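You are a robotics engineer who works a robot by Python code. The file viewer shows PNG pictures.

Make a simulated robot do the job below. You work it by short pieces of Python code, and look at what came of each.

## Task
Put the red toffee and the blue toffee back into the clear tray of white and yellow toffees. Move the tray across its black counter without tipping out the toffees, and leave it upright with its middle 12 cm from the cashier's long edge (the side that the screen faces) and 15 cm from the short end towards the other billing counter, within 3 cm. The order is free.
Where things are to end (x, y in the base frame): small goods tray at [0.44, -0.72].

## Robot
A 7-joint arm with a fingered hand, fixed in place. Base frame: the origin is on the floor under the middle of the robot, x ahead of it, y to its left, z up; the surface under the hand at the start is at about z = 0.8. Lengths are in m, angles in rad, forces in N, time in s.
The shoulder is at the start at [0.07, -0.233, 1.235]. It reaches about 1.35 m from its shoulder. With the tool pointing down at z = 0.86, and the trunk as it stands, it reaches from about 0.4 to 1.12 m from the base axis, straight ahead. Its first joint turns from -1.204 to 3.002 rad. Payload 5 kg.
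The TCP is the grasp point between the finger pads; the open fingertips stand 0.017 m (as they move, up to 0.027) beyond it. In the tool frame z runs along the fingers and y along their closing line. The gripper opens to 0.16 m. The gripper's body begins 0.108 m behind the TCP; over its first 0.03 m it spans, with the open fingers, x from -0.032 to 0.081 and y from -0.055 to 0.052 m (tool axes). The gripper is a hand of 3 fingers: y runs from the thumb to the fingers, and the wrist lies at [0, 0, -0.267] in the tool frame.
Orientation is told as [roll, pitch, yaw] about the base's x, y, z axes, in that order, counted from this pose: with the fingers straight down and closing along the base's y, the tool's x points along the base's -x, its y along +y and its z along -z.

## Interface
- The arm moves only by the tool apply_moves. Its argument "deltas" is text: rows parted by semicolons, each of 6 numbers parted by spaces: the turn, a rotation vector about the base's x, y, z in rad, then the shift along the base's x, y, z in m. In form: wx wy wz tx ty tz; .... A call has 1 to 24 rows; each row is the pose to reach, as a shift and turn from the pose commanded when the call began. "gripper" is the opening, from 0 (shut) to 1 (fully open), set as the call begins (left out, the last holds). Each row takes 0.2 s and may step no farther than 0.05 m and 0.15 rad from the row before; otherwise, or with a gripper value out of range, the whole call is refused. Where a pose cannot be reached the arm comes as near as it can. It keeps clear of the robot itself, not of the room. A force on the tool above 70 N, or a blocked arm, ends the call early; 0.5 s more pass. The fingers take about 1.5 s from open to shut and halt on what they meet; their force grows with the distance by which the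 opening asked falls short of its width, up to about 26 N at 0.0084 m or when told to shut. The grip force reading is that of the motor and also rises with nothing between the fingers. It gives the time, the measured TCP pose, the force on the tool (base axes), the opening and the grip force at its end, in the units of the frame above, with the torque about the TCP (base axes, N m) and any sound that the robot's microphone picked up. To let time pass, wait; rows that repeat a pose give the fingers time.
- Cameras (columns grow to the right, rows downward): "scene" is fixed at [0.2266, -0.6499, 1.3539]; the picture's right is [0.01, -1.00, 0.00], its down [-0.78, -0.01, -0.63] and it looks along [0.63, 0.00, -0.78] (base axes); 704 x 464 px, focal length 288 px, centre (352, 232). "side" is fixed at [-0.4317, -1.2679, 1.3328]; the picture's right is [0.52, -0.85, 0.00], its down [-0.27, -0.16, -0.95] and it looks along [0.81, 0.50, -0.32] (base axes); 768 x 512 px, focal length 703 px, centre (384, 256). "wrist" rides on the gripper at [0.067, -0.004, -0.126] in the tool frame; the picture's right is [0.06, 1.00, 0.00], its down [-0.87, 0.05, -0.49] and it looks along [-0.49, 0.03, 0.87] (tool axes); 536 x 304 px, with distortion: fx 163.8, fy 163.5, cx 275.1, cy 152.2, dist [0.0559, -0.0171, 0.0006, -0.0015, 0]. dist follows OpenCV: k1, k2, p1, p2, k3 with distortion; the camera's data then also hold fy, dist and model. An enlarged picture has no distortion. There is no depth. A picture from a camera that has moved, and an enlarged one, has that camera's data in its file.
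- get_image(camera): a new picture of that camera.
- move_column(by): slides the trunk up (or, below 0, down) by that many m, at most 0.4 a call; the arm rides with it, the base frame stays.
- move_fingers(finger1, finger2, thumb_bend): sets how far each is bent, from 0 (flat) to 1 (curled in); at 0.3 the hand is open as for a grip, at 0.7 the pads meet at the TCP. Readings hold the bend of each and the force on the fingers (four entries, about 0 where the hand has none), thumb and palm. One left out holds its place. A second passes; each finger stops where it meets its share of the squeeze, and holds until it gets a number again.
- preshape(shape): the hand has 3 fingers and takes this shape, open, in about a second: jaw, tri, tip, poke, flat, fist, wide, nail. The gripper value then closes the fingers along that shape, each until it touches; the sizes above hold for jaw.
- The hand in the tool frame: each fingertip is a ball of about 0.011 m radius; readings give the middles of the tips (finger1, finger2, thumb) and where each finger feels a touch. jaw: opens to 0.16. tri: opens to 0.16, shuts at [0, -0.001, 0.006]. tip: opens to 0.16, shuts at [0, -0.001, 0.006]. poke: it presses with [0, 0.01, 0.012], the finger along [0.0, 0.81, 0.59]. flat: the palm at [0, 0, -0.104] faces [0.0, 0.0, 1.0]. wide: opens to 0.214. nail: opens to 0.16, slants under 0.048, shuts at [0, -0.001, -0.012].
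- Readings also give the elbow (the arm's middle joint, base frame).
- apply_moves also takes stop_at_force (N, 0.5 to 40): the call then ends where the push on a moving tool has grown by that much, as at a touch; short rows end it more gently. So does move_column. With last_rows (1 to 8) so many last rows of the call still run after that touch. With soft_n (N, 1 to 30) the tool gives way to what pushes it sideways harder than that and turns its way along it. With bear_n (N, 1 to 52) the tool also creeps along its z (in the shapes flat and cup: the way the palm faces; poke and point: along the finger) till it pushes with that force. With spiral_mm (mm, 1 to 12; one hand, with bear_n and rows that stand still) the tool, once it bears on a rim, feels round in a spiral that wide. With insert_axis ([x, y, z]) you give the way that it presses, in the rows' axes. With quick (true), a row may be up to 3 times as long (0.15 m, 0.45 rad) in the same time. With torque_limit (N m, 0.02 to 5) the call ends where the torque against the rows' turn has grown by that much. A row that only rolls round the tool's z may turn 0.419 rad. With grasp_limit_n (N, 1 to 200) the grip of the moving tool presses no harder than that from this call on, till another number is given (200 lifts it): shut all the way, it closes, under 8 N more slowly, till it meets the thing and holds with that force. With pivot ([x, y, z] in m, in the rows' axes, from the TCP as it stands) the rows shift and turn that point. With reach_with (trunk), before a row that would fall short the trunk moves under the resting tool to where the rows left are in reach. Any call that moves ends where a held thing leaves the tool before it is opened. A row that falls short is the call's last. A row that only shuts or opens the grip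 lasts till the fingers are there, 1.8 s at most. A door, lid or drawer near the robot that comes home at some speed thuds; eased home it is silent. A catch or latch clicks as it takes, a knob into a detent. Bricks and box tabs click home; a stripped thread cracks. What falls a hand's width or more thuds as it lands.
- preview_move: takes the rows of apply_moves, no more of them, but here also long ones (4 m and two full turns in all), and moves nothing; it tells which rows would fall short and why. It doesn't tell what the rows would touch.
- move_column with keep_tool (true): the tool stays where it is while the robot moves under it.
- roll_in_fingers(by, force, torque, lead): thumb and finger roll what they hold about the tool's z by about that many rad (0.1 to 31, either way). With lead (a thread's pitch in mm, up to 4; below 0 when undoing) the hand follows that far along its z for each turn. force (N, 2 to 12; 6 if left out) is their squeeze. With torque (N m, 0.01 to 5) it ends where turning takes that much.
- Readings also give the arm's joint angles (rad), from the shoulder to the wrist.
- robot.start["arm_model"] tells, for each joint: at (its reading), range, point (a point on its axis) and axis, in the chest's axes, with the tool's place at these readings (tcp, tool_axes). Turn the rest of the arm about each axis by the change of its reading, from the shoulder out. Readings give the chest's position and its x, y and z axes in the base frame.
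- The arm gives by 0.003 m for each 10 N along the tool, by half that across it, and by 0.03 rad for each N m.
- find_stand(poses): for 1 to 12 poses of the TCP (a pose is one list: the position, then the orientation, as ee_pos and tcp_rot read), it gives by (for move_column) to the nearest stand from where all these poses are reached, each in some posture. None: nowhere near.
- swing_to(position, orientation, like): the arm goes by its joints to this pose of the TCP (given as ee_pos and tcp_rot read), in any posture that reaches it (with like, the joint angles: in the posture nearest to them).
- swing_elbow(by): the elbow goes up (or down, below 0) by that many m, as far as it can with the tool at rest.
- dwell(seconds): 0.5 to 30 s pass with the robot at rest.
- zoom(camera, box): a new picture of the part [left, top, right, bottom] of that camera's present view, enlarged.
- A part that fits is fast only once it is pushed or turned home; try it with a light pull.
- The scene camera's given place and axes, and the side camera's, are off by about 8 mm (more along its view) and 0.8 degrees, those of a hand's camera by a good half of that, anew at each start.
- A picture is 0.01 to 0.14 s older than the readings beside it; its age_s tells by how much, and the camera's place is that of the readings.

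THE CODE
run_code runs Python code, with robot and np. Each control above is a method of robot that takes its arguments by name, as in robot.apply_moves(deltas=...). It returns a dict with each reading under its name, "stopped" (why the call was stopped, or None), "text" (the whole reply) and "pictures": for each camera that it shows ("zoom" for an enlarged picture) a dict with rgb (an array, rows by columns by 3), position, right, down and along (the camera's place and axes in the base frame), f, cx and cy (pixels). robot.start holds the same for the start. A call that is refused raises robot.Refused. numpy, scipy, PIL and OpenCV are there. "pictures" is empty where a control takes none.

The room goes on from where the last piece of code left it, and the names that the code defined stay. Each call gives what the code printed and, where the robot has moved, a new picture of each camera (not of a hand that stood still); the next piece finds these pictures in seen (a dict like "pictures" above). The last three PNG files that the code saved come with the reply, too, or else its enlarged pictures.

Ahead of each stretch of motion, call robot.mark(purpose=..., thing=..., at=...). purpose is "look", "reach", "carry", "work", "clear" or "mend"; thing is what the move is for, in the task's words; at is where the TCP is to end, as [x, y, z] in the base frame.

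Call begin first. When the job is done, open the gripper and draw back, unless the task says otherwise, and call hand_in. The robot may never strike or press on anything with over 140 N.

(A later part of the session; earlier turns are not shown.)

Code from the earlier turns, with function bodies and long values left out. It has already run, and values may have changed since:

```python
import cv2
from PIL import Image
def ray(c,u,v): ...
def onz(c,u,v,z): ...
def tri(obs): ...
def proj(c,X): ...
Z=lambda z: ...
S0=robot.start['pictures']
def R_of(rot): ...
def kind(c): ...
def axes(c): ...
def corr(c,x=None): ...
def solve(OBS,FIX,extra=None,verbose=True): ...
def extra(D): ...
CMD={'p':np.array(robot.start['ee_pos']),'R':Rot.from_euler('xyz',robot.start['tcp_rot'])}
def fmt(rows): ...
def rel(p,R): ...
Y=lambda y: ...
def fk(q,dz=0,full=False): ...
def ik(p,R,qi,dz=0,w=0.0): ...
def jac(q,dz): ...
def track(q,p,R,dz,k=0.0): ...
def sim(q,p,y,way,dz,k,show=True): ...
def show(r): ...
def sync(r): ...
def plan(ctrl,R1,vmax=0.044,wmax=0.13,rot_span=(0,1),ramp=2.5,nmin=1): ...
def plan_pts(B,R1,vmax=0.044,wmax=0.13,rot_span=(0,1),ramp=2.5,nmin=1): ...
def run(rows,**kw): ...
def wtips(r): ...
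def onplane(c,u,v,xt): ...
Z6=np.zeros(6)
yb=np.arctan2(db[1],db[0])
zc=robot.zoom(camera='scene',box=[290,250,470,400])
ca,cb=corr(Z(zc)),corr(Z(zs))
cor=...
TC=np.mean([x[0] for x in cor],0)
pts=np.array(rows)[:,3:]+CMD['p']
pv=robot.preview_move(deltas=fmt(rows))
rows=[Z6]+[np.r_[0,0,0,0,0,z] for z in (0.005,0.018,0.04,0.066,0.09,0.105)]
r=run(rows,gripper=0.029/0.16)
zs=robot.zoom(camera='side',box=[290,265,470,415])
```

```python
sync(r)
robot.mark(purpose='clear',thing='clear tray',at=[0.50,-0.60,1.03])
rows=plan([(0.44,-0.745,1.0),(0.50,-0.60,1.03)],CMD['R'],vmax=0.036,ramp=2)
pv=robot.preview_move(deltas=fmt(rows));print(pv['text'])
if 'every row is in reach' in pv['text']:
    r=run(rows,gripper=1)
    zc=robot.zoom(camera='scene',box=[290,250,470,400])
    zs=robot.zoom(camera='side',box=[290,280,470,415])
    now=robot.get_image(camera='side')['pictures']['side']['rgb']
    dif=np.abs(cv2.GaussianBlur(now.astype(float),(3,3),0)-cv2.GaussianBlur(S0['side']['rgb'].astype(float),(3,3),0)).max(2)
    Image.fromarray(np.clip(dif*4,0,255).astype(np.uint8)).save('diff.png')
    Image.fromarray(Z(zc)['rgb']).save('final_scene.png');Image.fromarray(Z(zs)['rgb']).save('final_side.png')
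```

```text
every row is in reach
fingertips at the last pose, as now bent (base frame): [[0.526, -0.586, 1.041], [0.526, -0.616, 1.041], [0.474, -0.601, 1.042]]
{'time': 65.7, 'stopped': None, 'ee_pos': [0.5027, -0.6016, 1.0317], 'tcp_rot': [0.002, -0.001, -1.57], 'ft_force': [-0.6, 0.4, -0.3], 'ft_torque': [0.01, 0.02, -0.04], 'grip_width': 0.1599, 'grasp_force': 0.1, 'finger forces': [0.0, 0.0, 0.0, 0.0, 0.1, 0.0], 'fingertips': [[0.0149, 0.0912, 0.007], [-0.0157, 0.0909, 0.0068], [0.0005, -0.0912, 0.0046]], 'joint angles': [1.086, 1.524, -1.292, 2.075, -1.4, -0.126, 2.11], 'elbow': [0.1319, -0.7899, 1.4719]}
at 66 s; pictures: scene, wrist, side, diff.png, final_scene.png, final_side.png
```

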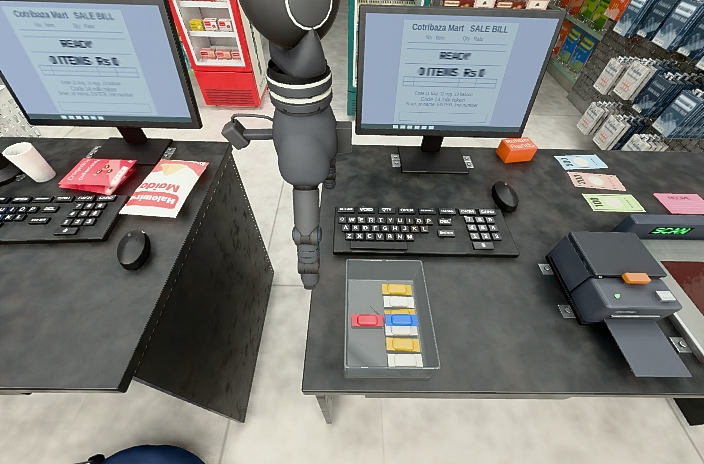

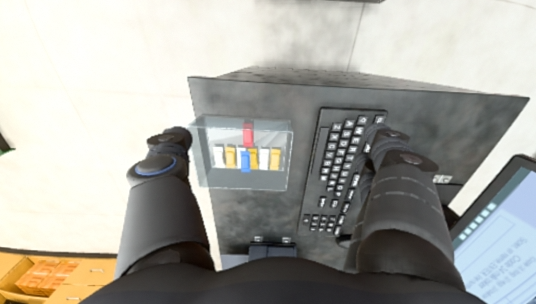

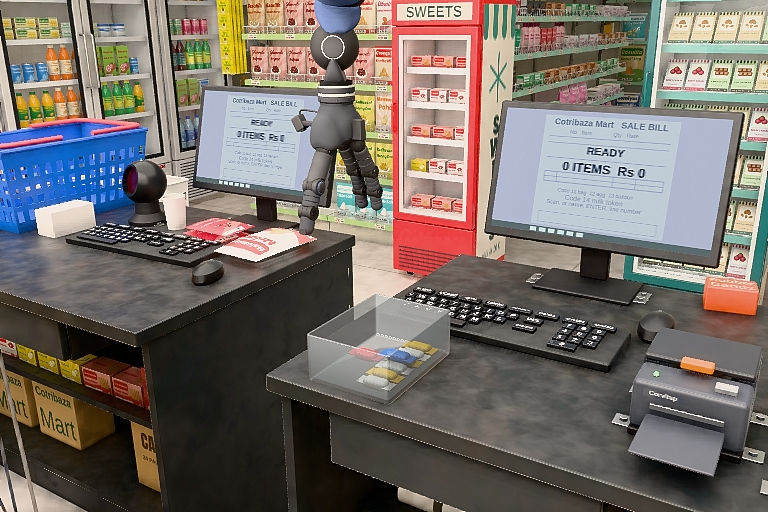

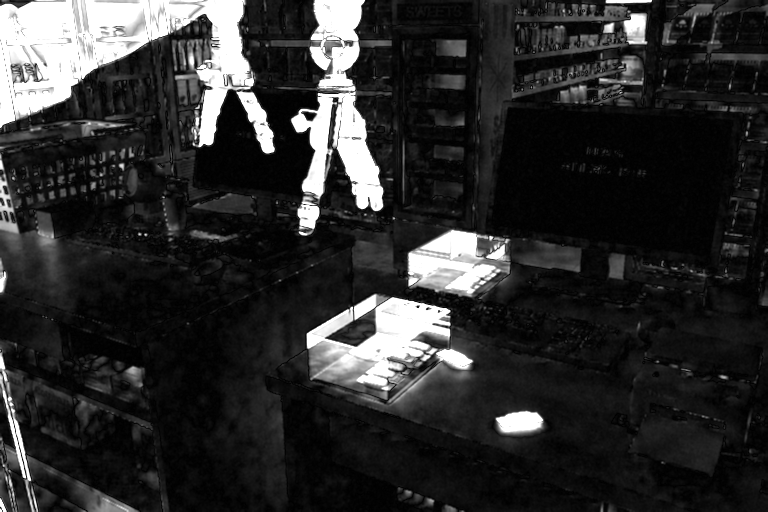

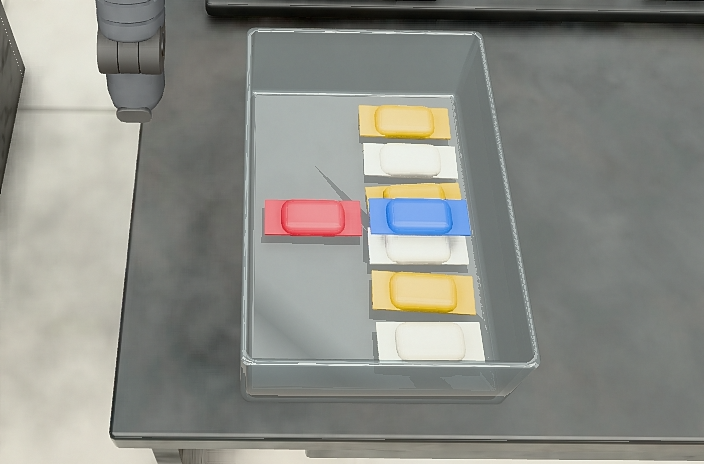

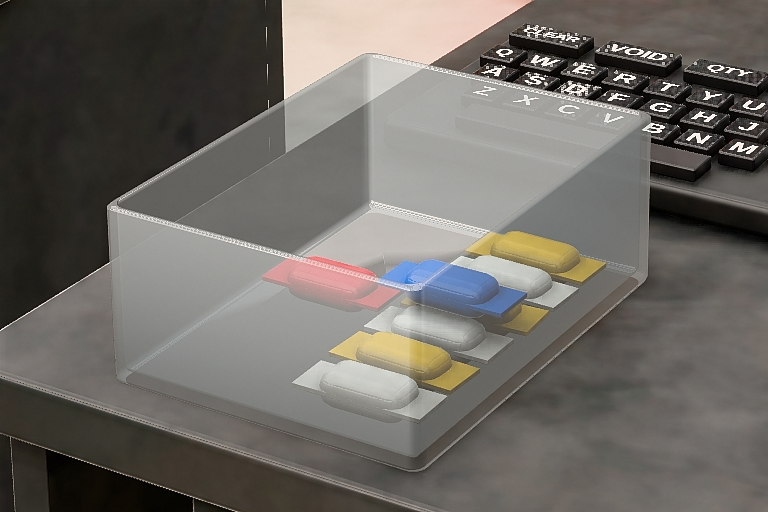

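Request:
hand_in()

```text
Handed in.
```

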